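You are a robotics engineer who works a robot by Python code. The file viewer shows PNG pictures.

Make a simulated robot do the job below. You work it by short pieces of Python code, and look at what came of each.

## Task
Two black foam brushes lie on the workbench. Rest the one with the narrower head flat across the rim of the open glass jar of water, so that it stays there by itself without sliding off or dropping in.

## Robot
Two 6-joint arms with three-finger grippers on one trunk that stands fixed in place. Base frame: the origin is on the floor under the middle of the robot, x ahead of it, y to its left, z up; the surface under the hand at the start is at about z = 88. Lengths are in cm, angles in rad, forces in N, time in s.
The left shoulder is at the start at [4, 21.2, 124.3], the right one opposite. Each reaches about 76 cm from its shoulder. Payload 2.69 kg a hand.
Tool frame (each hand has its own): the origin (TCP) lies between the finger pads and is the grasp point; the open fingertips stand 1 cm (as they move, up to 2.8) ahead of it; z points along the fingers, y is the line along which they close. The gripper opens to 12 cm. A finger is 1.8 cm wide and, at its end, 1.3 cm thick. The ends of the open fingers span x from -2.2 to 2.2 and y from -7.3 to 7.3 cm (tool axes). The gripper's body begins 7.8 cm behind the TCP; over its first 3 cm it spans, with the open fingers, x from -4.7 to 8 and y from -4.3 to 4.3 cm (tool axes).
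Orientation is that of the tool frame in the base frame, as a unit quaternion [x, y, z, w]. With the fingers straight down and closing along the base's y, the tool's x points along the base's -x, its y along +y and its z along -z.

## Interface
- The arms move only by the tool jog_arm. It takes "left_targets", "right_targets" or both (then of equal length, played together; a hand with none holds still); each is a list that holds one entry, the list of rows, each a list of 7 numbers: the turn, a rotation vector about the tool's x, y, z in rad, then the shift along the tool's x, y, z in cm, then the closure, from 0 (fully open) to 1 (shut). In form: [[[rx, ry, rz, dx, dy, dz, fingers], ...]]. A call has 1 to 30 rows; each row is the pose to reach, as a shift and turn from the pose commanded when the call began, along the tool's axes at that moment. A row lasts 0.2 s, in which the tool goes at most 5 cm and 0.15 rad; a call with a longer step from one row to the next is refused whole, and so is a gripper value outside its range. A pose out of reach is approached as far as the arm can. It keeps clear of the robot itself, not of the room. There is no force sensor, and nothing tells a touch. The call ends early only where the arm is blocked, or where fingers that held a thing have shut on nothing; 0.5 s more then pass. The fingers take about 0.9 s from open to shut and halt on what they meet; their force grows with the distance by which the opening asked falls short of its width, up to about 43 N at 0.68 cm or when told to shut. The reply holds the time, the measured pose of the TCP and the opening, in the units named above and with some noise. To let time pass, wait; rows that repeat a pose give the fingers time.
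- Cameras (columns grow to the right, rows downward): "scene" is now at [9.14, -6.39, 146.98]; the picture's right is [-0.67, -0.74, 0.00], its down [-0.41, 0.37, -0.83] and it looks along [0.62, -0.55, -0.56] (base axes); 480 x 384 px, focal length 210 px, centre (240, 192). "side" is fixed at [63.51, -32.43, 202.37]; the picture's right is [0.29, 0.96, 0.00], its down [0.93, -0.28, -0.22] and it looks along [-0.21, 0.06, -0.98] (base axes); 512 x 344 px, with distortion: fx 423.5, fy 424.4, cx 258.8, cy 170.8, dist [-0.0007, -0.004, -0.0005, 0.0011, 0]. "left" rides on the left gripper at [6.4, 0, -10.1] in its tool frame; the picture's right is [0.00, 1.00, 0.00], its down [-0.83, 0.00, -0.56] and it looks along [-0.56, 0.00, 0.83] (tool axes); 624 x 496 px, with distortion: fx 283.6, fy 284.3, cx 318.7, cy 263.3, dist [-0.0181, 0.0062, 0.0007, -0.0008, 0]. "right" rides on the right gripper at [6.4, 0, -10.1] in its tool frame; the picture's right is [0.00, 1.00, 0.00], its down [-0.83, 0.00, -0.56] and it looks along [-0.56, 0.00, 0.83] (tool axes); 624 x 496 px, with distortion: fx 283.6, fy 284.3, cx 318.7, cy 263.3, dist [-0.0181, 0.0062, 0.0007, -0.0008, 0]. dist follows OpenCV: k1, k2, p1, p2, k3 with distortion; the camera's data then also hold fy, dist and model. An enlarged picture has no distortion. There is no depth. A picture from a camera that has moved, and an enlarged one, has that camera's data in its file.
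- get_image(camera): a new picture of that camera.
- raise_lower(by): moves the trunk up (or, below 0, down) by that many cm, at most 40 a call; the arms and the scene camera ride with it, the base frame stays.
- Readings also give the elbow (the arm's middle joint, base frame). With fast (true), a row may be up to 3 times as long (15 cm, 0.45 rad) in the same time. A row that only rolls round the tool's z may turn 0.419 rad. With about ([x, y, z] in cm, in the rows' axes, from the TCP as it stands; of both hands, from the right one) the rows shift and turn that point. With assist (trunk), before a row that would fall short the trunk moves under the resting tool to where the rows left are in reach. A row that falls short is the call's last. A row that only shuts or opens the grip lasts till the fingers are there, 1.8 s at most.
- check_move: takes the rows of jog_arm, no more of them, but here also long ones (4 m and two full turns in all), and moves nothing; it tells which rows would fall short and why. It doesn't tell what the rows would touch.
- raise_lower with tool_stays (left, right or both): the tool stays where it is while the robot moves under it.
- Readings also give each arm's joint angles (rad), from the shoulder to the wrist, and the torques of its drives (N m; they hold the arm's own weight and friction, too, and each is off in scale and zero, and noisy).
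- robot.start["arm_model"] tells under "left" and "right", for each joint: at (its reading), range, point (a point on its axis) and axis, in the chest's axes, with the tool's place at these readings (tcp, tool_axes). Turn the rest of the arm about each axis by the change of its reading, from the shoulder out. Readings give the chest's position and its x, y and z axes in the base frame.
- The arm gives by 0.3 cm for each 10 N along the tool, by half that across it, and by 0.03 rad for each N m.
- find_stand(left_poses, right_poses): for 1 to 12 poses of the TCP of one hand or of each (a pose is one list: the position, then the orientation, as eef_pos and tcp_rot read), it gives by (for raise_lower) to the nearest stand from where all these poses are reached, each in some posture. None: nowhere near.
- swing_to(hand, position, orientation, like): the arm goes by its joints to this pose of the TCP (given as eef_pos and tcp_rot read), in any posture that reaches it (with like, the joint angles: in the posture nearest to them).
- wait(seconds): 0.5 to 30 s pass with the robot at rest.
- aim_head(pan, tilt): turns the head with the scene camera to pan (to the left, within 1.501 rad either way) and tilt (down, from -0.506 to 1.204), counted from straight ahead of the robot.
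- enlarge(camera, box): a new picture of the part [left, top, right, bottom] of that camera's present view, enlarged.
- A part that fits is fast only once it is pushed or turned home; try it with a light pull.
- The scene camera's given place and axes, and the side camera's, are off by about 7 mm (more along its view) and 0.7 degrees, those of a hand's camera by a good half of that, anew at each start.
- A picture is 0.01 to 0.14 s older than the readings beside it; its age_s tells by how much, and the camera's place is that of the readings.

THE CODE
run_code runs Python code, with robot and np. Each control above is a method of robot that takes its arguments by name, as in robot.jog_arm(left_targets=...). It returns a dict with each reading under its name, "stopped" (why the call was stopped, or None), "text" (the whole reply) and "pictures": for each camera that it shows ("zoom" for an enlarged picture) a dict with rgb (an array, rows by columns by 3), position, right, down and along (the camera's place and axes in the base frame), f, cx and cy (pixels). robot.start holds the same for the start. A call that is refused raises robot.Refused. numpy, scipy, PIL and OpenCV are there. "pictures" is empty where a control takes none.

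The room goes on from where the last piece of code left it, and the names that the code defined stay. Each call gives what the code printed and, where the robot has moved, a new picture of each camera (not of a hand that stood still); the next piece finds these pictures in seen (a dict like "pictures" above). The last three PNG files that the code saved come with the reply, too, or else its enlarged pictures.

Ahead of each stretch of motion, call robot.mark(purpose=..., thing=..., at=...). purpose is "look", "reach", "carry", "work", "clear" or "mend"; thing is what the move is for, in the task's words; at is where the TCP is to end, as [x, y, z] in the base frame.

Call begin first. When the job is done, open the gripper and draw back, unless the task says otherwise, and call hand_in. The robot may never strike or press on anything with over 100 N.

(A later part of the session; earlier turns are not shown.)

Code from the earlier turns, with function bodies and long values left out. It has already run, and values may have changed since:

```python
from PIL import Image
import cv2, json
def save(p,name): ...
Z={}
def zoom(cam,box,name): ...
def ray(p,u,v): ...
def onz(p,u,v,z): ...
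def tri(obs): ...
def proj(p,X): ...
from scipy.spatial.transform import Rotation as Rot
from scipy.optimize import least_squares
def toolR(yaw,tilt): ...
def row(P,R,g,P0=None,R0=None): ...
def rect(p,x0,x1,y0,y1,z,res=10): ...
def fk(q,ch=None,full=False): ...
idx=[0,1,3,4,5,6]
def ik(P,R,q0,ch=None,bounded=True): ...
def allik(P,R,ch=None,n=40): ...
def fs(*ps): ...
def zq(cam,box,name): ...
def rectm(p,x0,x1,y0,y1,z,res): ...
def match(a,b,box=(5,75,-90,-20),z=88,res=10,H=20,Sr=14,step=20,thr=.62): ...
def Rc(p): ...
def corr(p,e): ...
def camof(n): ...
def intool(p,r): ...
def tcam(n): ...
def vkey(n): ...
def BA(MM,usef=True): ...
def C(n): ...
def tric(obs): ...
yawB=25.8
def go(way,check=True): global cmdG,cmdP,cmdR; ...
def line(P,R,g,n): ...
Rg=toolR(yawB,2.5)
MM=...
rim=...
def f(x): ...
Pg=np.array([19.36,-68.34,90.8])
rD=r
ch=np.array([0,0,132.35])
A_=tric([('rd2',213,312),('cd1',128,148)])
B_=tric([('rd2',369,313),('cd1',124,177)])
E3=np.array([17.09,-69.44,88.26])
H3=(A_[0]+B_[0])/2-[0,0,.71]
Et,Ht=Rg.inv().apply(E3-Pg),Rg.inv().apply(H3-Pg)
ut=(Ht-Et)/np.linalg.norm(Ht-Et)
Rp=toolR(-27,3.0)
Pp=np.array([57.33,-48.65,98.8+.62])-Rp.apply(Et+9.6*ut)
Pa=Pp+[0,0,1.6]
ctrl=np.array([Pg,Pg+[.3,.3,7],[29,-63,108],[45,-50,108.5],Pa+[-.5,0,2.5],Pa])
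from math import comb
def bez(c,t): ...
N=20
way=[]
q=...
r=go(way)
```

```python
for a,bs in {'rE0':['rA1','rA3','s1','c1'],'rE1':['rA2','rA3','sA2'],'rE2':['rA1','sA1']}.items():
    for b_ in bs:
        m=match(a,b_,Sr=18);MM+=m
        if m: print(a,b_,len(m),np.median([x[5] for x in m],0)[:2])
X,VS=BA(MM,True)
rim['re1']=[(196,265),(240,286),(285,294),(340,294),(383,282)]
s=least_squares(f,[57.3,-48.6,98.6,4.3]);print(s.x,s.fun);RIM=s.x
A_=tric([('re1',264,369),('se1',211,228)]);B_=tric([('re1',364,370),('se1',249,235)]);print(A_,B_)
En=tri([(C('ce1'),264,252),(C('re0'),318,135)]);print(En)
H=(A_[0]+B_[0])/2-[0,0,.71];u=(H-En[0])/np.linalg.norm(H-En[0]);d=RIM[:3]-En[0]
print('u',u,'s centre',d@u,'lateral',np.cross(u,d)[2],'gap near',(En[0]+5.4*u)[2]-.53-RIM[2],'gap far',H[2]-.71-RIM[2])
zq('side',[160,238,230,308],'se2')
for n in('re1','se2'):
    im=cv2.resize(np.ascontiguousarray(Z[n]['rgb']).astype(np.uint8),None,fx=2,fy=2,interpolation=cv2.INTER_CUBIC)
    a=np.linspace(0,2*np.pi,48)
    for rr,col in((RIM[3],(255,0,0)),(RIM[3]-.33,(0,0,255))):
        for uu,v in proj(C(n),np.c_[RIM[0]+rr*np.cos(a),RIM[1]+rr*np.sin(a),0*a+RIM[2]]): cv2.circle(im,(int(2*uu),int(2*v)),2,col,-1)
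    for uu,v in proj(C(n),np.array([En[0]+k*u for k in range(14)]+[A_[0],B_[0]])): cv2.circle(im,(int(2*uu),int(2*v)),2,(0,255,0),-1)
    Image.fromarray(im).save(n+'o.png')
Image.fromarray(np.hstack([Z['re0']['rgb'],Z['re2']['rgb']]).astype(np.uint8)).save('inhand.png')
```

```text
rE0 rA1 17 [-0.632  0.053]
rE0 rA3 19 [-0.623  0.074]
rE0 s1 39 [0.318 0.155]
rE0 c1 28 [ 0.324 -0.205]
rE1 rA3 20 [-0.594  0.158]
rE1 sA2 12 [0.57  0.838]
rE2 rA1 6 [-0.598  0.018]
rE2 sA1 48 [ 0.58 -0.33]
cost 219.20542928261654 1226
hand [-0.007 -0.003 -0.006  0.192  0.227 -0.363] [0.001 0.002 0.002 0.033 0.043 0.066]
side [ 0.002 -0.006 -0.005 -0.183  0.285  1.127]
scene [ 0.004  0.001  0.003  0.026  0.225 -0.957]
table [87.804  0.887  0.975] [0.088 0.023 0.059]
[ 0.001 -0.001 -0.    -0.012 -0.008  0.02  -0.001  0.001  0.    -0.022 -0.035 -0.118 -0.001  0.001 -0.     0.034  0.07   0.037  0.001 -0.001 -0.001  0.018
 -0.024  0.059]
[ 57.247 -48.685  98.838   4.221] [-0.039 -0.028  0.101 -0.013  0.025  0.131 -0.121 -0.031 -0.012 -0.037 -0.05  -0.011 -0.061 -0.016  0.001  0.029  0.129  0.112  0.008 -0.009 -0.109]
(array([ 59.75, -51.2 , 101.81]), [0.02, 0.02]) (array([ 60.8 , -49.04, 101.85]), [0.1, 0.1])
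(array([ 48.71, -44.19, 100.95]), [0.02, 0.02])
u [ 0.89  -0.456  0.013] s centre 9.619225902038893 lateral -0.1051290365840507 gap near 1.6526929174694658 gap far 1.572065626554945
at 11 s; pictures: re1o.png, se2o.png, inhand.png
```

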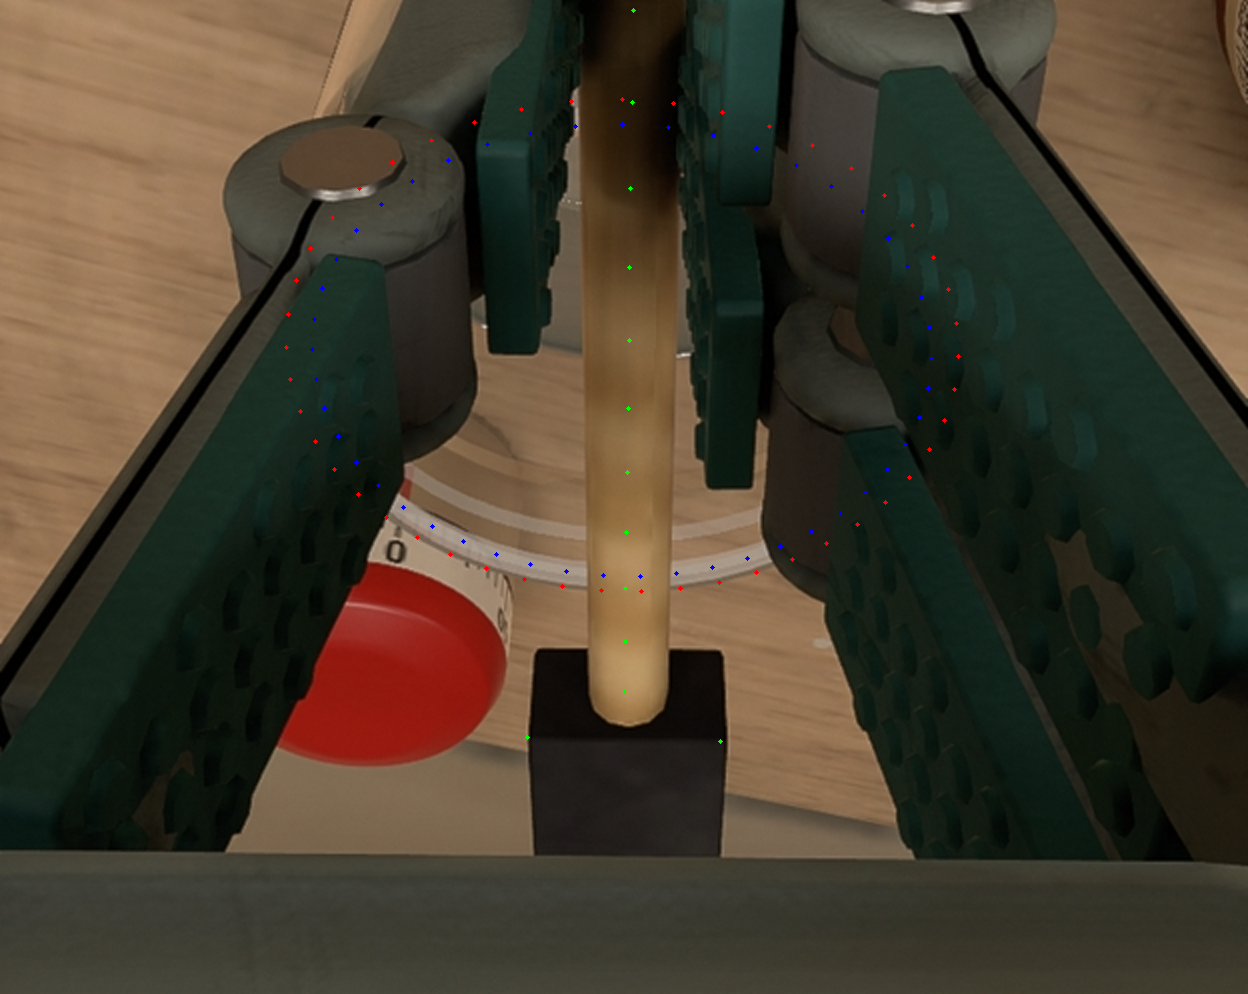

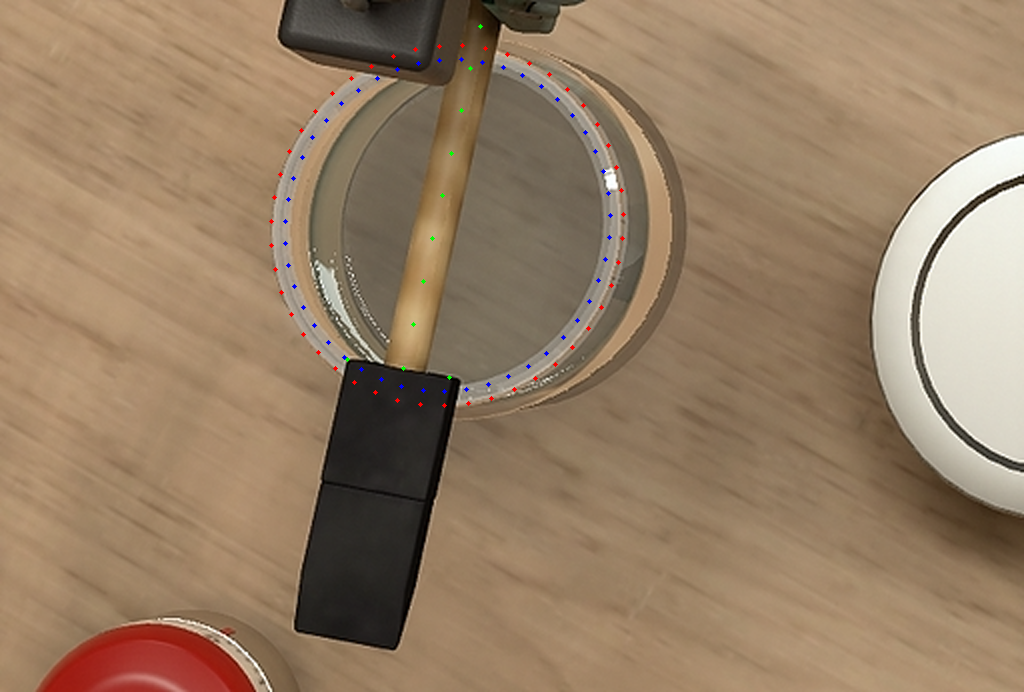

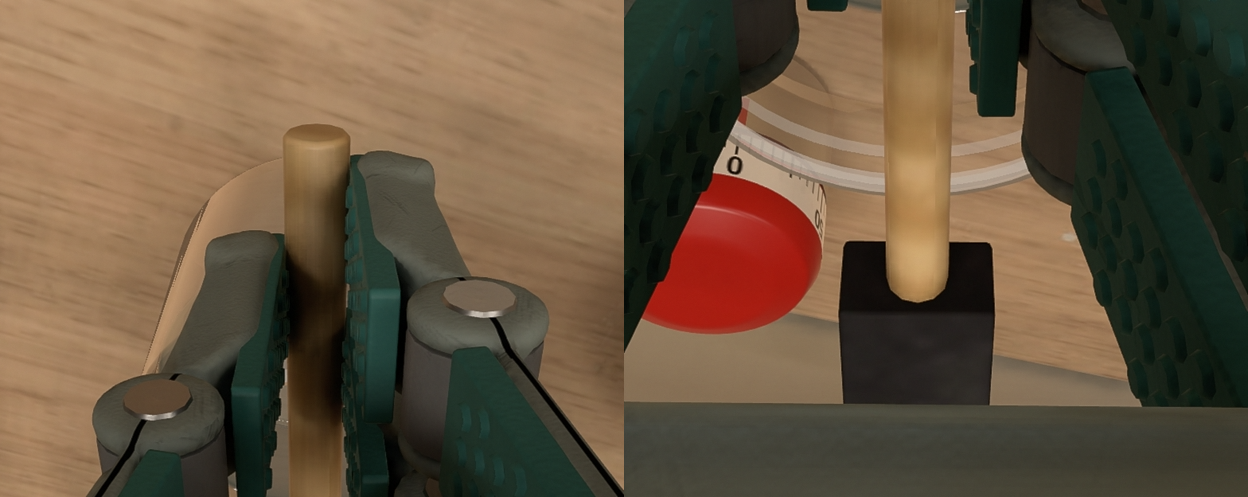

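```python
Pp=Pa+np.array([-.05,-.09,-1.58]);Rp=toolR(-27,3.2)
robot.mark(purpose='carry',thing='foam brush with the narrower head',at=[float(a) for a in Pp])
r=go(line(Pp,Rp,1.,5));rF=r
if r:
    zq('right',[230,130,400,290],'rf0');zq('side',[125,215,255,305],'sf1')
    zoom('right',[250,290,390,402],'rf2');zoom('scene',[195,185,285,257],'cf1');zoom('side',[160,238,230,308],'sf2')
```

```text
stopped None cmd [ 50.991 -45.449 101.785] meas [51.02, -45.61, 101.8] rot err [ 0.005  0.001 -0.005] w 1.0 q [1.073, 0.489, 0.0, 0.62, 0.222, -1.684, 0.066] tq [13.44, 4.64, -0.34, 4.81, 0.06, -0.11, -0.06] [-0.05, -0.02, 132.42]
rf2 {'position': array([ 44.91, -42.4 , 111.52]), 'right': array([ 0.447,  0.895, -0.005]), 'down': array([ 0.716, -0.354,  0.602]), 'along': array([ 0.536, -0.273, -0.799]), 'f': 1254.2, 'cx': 305.6, 'cy': -118.1, 'age_s': 0.049, 'rgb': (497, 624, 3)}
cf1 {'position': array([  9.17,  -6.4 , 155.14]), 'right': array([-0.667, -0.745,  0.   ]), 'down': array([-0.414,  0.371, -0.831]), 'along': array([ 0.619, -0.555, -0.556]), 'f': 1117.6, 'cx': 240.0, 'cy': 37.3, 'age_s': 0.025, 'rgb': (384, 480, 3)}
sf2 {'position': array([ 63.51, -32.43, 202.37]), 'right': array([0.289, 0.957, 0.   ]), 'down': array([ 0.934, -0.282, -0.219]), 'along': array([-0.21 ,  0.063, -0.976]), 'f': 2091.9, 'cx': 571.7, 'cy': -331.5, 'age_s': 0.108, 'rgb': (346, 512, 3)}
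at 12 s; pictures: scene, right, side, rf2.png, cf1.png, sf2.png
```

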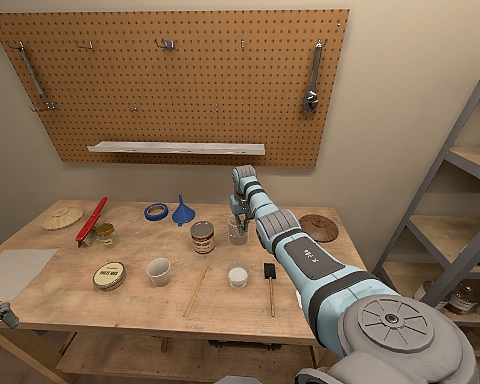

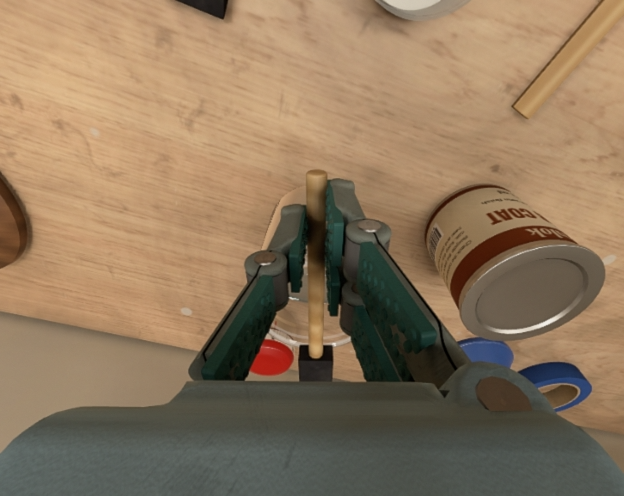

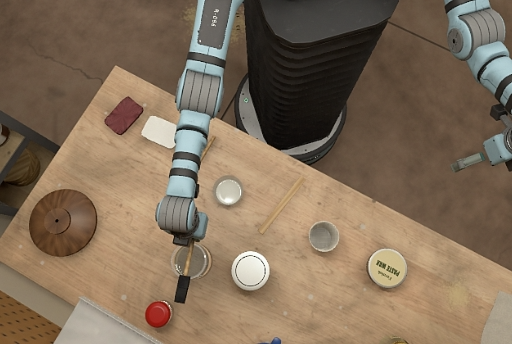

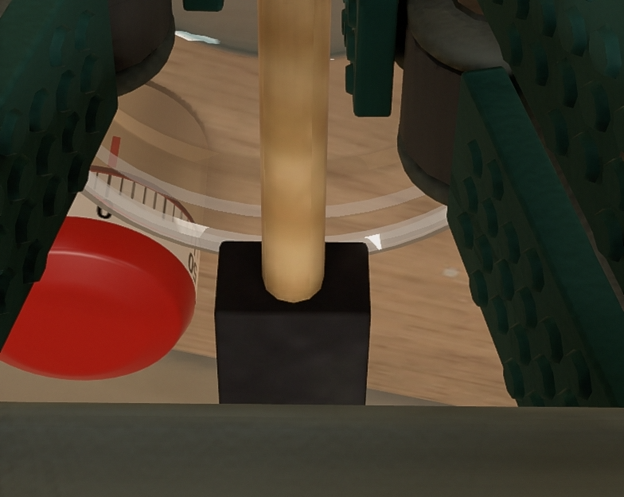

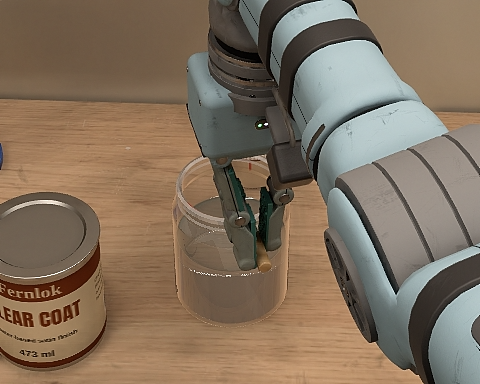

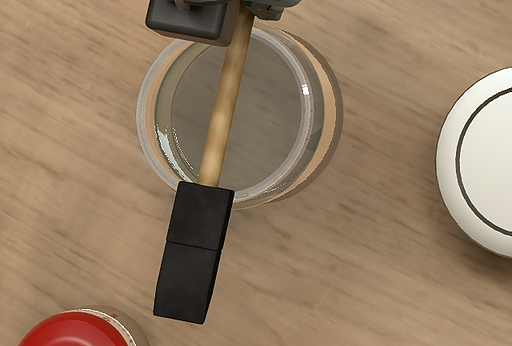

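```python
zq('right',[264,305,368,388],'rf3')
A_=tric([('rf2',214,314),('sf2',178,181)]);B_=tric([('rf2',370,314),('sf2',229,189)]);print(A_,B_)
En=tri([(C('cf1'),265,268),(C('rf0'),318,135)]);print(En)
H=(A_[0]+B_[0])/2-[0,0,.71];u=(H-En[0])/np.linalg.norm(H-En[0]);d=RIM[:3]-En[0]
print('u',u,'s centre',d@u,'lateral',np.cross(u,d)[2],'gap near',(En[0]+5.4*u)[2]-.53-RIM[2],'gap far',H[2]-.71-RIM[2])
def big(n,box,k,name):
    im=cv2.resize(np.ascontiguousarray(Z[n]['rgb'][box[1]:box[3],box[0]:box[2]]).astype(np.uint8),None,fx=k,fy=k,interpolation=cv2.INTER_CUBIC)
    im=(255*(im/255.)**.7).astype(np.uint8)
    a=np.linspace(0,2*np.pi,72)
    for rr,col in((RIM[3],(255,0,0)),(RIM[3]-.33,(0,0,255))):
        for uu,v in proj(C(n),np.c_[RIM[0]+rr*np.cos(a),RIM[1]+rr*np.sin(a),0*a+RIM[2]]): cv2.circle(im,(int(k*(uu-box[0])),int(k*(v-box[1]))),2,col,-1)
    Image.fromarray(im).save(name)
big('rf2',[70,150,470,350],3,'b1.png');big('sf2',[125,10,345,230],5,'b2.png');big('cf1',[165,140,305,290],6,'b3.png')
```

```text
(array([ 59.79, -51.29, 100.46]), [0.01, 0.01]) (array([ 60.83, -49.08, 100.47]), [0.01, 0.01])
(array([ 48.99, -44.49,  99.03]), [0.04, 0.04])
u [ 0.892 -0.449  0.057] s centre 9.235534833300191 lateral -0.03701605804896513 gap near -0.029485931470517812 gap far 0.2070656265549502
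at 12 s; pictures: b1.png, b2.png, b3.png
```

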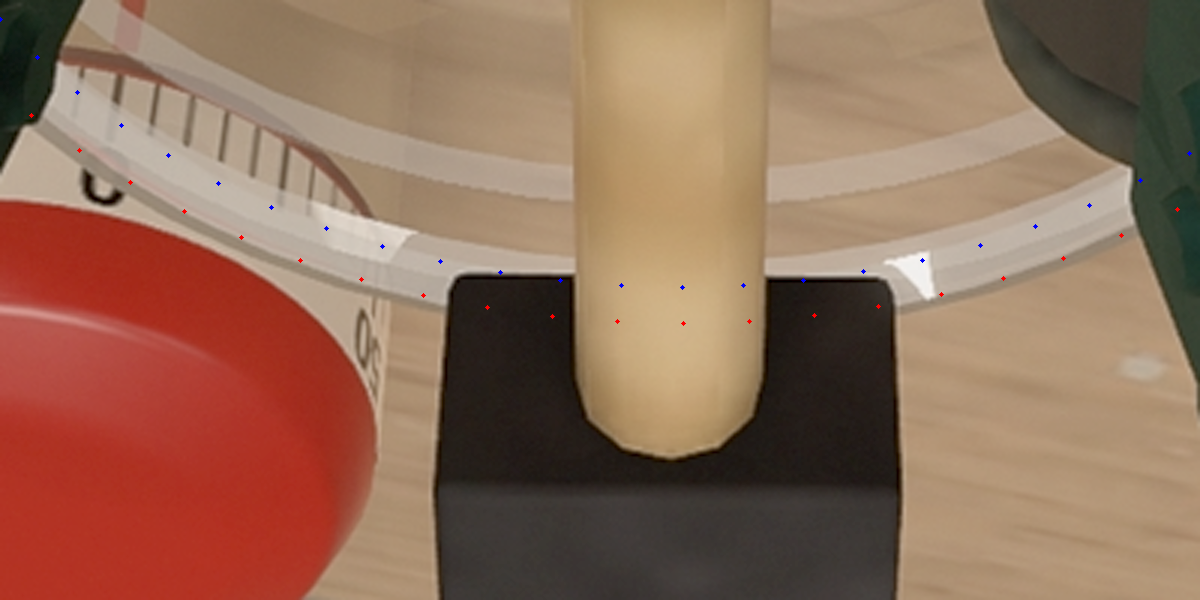

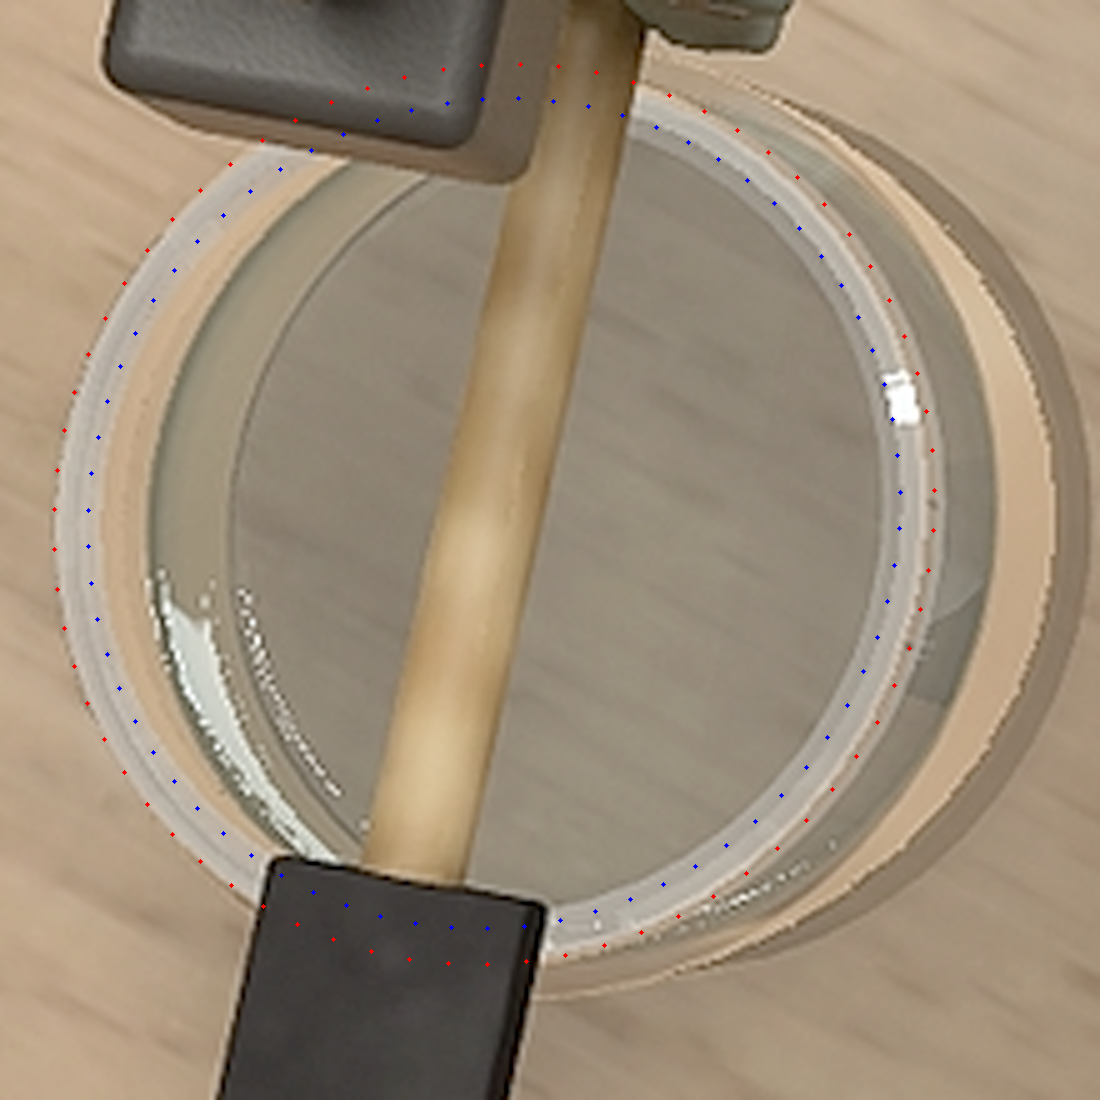

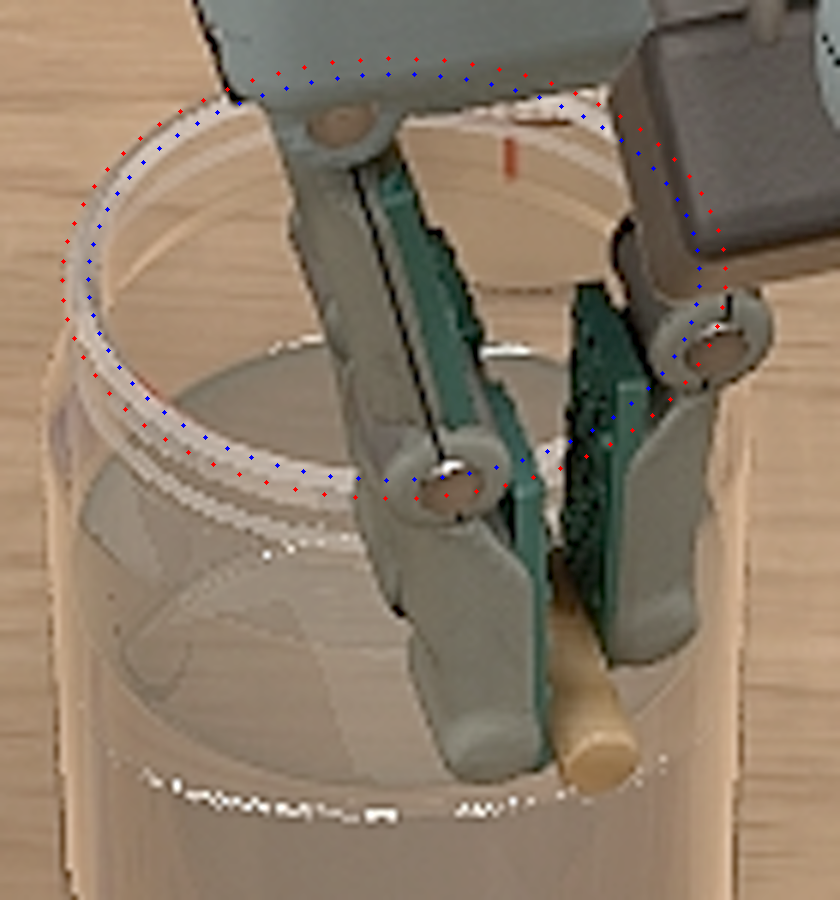

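```python
Pq=Pp+np.array([-.04,.04,-.18])
robot.mark(purpose='carry',thing='foam brush with the narrower head',at=[float(a) for a in Pq])
r=go(line(Pq,Rp,1.,2))
robot.mark(purpose='clear',thing='foam brush with the narrower head',at=[float(a) for a in Pq])
r=go([(Pq,Rp,.88),(Pq,Rp,.72)])
if r:
    zoom('right',[205,150,425,400],'rg1');zoom('scene',[195,185,285,257],'cg1');zoom('side',[160,238,230,308],'sg2')
```

```text
stopped None cmd [ 50.951 -45.409 101.605] meas [51.02, -45.54, 101.81] rot err [ 0.005 -0.001 -0.005] w 1.0 q [1.063, 0.489, 0.0, 0.635, 0.225, -1.688, 0.072] tq [12.97, 4.78, -0.23, 4.73, 0.12, -0.07, -0.07] [-0.07, -0.02, 132.42]
stopped None cmd [ 50.951 -45.409 101.605] meas [50.98, -45.45, 101.71] rot err [ 0.003 -0.    -0.005] w 3.36 q [1.059, 0.49, 0.0, 0.639, 0.229, -1.688, 0.073] tq [13.8, 4.65, -0.32, 4.76, 0.02, -0.03, -0.07] [-0.06, -0.03, 132.42]
rg1 {'position': array([ 44.66, -42.27, 111.45]), 'right': array([ 0.448,  0.894, -0.004]), 'down': array([ 0.716, -0.356,  0.601]), 'along': array([ 0.536, -0.272, -0.799]), 'f': 561.5, 'cx': 319.0, 'cy': 225.1, 'age_s': 0.047, 'rgb': (497, 624, 3)}
cg1 {'position': array([  9.16,  -6.4 , 155.14]), 'right': array([-0.667, -0.745,  0.   ]), 'down': array([-0.414,  0.371, -0.831]), 'along': array([ 0.619, -0.555, -0.556]), 'f': 1117.6, 'cx': 240.0, 'cy': 37.3, 'age_s': 0.022, 'rgb': (384, 480, 3)}
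sg2 {'position': array([ 63.51, -32.43, 202.37]), 'right': array([0.289, 0.957, 0.   ]), 'down': array([ 0.934, -0.282, -0.219]), 'along': array([-0.21 ,  0.063, -0.976]), 'f': 2091.9, 'cx': 571.7, 'cy': -331.5, 'age_s': 0.106, 'rgb': (346, 512, 3)}
at 14 s; pictures: scene, right, side, rg1.png, cg1.png, sg2.png
```

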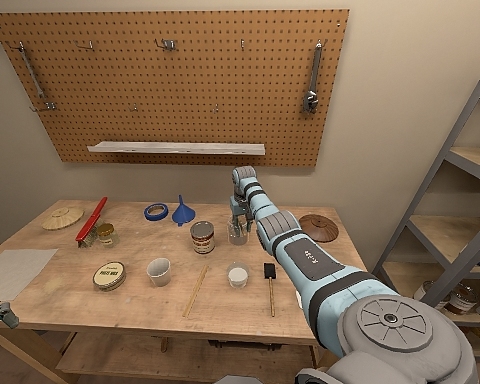

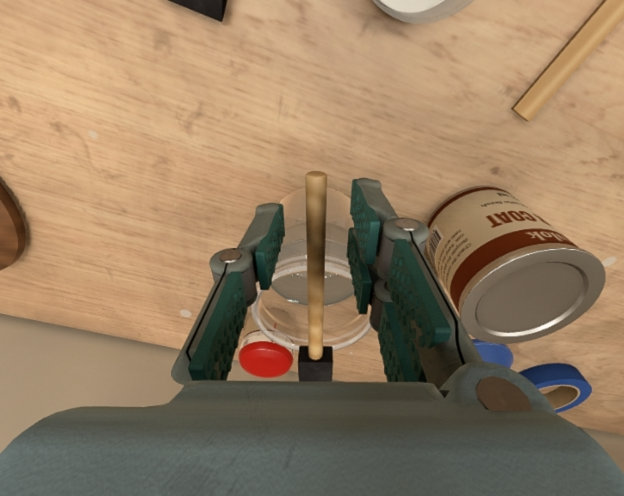

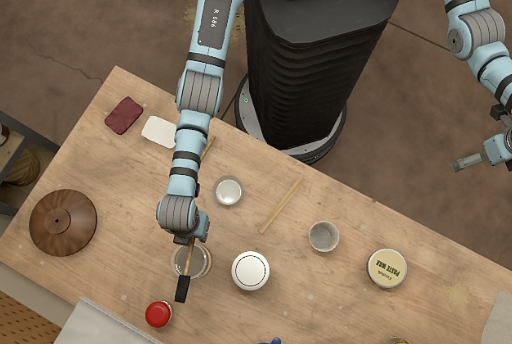

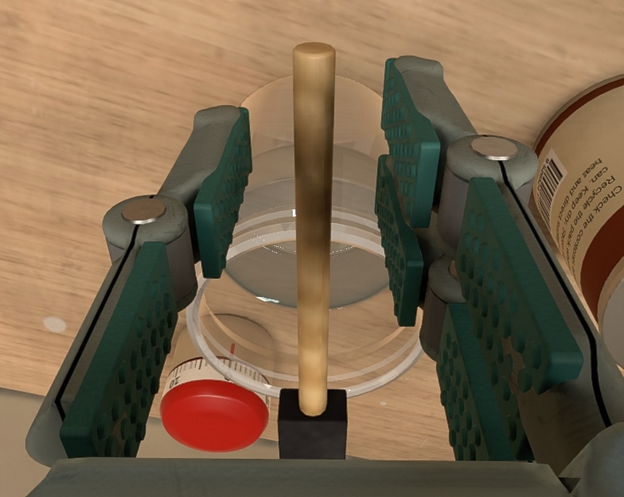

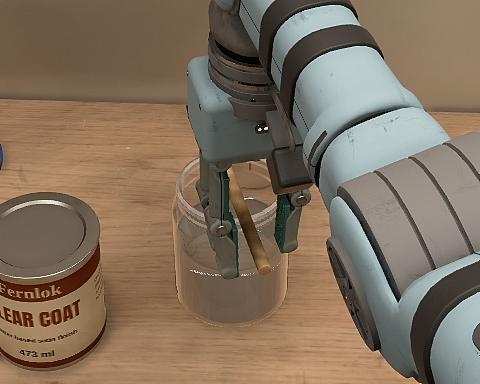

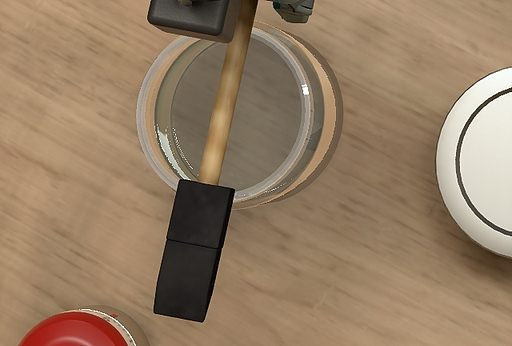

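```python
q0=np.array(r['right_joint angles'])
for P,yaw,tilt in [([44,-42,108],-27,3),([44,-42,108],-27,20),([46,-43,110],-27,30),([43,-50,107],-27,3),([42,-52,108],-27,3),([42,-54,109],-27,3),([42,-41,108],-27,35),([44,-42,108],-27,-10),([42,-41,109],-27,-18)]:
    q=q0;mx=0;me=0
    for Pw,Rw,g in line(P,toolR(yaw,tilt),0,8):
        q,e=ik(Pw,Rw,q,ch,bounded=False);mx=max(mx,-q[5]);me=max(me,e)
    print(P,tilt,q[idx].round(2),round(mx,2),round(me,2))
```

```text
[44, -42, 108] 3 [ 0.78  0.61  1.43  0.52 -2.18  0.35] 2.18 0.0
[44, -42, 108] 20 [ 0.54  0.71  1.79  0.59 -1.98  0.54] 1.98 0.0
[46, -43, 110] 30 [ 0.51  0.73  1.86  0.53 -1.86  0.55] 1.88 0.0
[43, -50, 107] 3 [ 0.81  0.76  1.17  0.56 -2.01  0.16] 2.01 0.0
[42, -52, 108] 3 [ 0.83  0.81  1.14  0.58 -2.01  0.12] 2.01 0.0
[42, -54, 109] 3 [ 0.9   0.82  1.03  0.53 -1.99  0.03] 1.99 0.0
[42, -41, 108] 35 [ 0.24  0.84  2.14  0.55 -1.75  0.77] 1.87 0.0
[44, -42, 108] -10 [ 0.98  0.54  1.04  0.37 -2.24  0.19] 2.24 0.0
[42, -41, 109] -18 [ 1.02  0.53  0.97  0.36 -2.35  0.18] 2.35 0.0
at 14 s; pictures: none, as the robot has not moved
```

```python
Pe=np.array([42.5,-52.5,109.]);ctrl=np.array([Pq,Pq+[-.5,.2,6],[48,-47,108.5],Pe])
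N=9;way=[];q=q0;mx=0
for i in range(1,N+1):
    t=i/N;s=.4*t+.6*t*t*(3-2*t);P=bez(ctrl,s);R=toolR(-27,3.2+9*s**3);way.append((P,R,.72*(1-s)))
    q,e=ik(P,R,q,ch,bounded=False);mx=max(mx,-q[5]);print(P,q[5].round(2))
robot.mark(purpose='clear',thing='foam brush with the narrower head',at=[float(a) for a in Pe])
if mx<2.0:
    r=go(way)
    if r: zoom('right',[300,170,560,390],'rh1');zoom('scene',[200,185,280,249],'ch1');zoom('side',[145,212,245,310],'sh2')
```

```text
[ 50.829 -45.396 102.712] -1.73
[ 50.541 -45.48  104.174] -1.79
[ 50.003 -45.776 105.641] -1.85
[ 49.151 -46.381 106.873] -1.91
[ 47.973 -47.342 107.772] -1.96
[ 46.53  -48.621 108.354] -1.98
[ 44.973 -50.078 108.7  ] -1.98
[ 43.534 -51.474 108.896] -1.94
[ 42.5 -52.5 109. ] -1.9
stopped None cmd [ 42.5 -52.5 109. ] meas [42.35, -52.35, 109.07] rot err [0.001 0.    0.004] w 12.02 q [0.679, 0.902, 0.0, 1.361, 0.73, -1.906, 0.255] tq [9.44, 9.18, -0.28, 3.46, -0.01, 0.14, -0.09] [-0.11, -0.06, 132.42]
rh1 {'position': array([ 34.84, -48.62, 117.71]), 'right': array([ 0.451,  0.892, -0.001]), 'down': array([ 0.621, -0.313,  0.719]), 'along': array([ 0.641, -0.325, -0.695]), 'f': 633.9, 'cx': 59.4, 'cy': 211.0, 'age_s': 0.027, 'rgb': (497, 624, 3)}
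ch1 {'position': array([  9.1 ,  -6.44, 155.15]), 'right': array([-0.667, -0.745, -0.   ]), 'down': array([-0.414,  0.371, -0.831]), 'along': array([ 0.619, -0.555, -0.556]), 'f': 1257.3, 'cx': 240.0, 'cy': 42.0, 'age_s': 0.036, 'rgb': (384, 480, 3)}
sh2 {'position': array([ 63.51, -32.43, 202.37]), 'right': array([0.289, 0.957, 0.   ]), 'down': array([ 0.934, -0.282, -0.219]), 'along': array([-0.21 ,  0.063, -0.976]), 'f': 1493.4, 'cx': 481.3, 'cy': -145.1, 'age_s': 0.086, 'rgb': (346, 512, 3)}
at 16 s; pictures: scene, right, side, rh1.png, ch1.png, sh2.png
```

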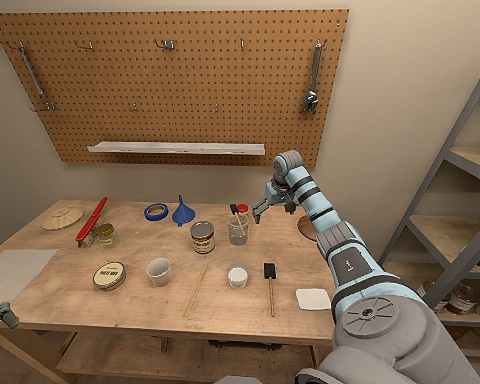

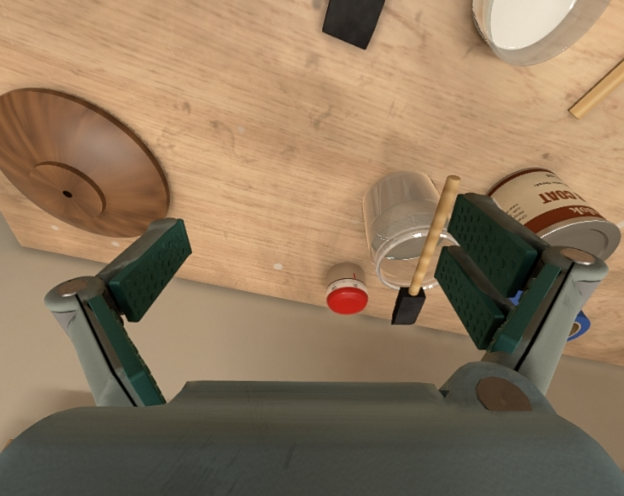

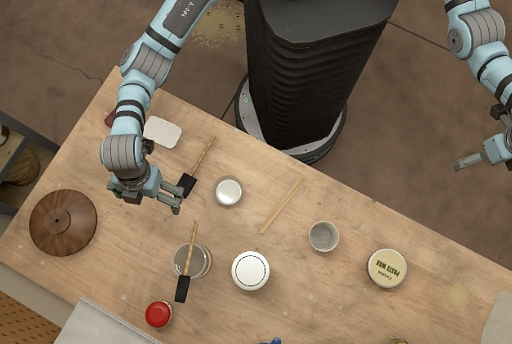

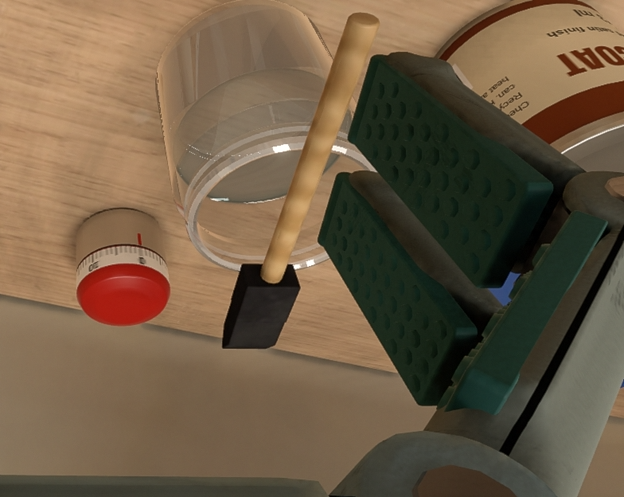

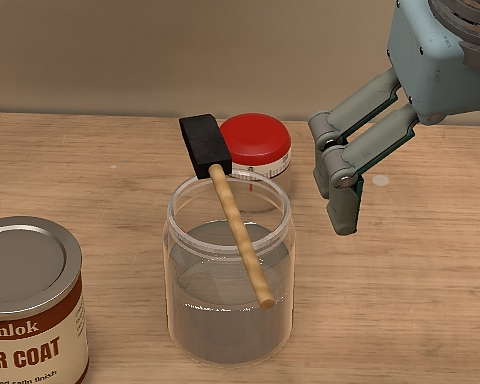

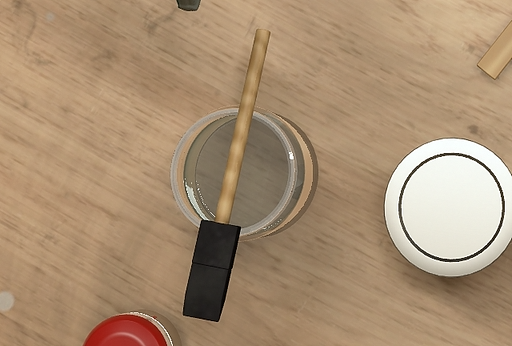

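```python
zq('side',[160,238,230,308],'si2')
for n in('sg2','si2'):
    m=Z[n]['rgb'][170:335,140:250].max(2)<60;print(n,np.argwhere(m).mean(0),m.sum())
En=tric([('rh1',363,20),('ch1',267,304),('sh2',263,30)]);A_=tric([('ch1',232,161),('sh2',201,220)]);B_=tric([('ch1',196,165),('sh2',237,226),('rh1',300,288)])
H=(A_[0]+B_[0])/2-[0,0,.71];print(En,A_,B_,'slope deg',np.degrees(np.arcsin((H-En[0])[2]/np.linalg.norm(H-En[0]))))
```

```text
sg2 [79.56  52.522] 7674
si2 [79.578 52.524] 7674
(array([ 48.75, -44.35,  99.16]), [0.12, 0.07, 0.08]) (array([ 59.77, -51.26, 100.04]), [0.03, 0.03]) (array([ 60.89, -49.06, 100.33]), [0.17, 0.08, 0.16]) slope deg 1.392783856265871
at 16 s; pictures: 141_zoom.png
```

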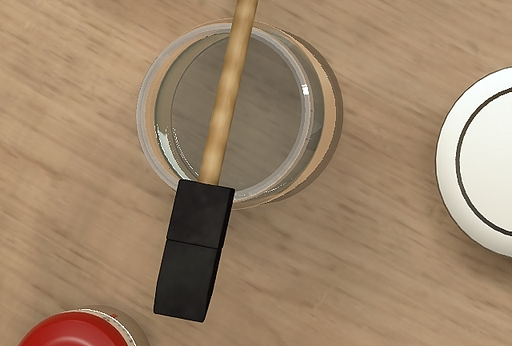

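Request:
hand_in()

```text
Handed in.
```

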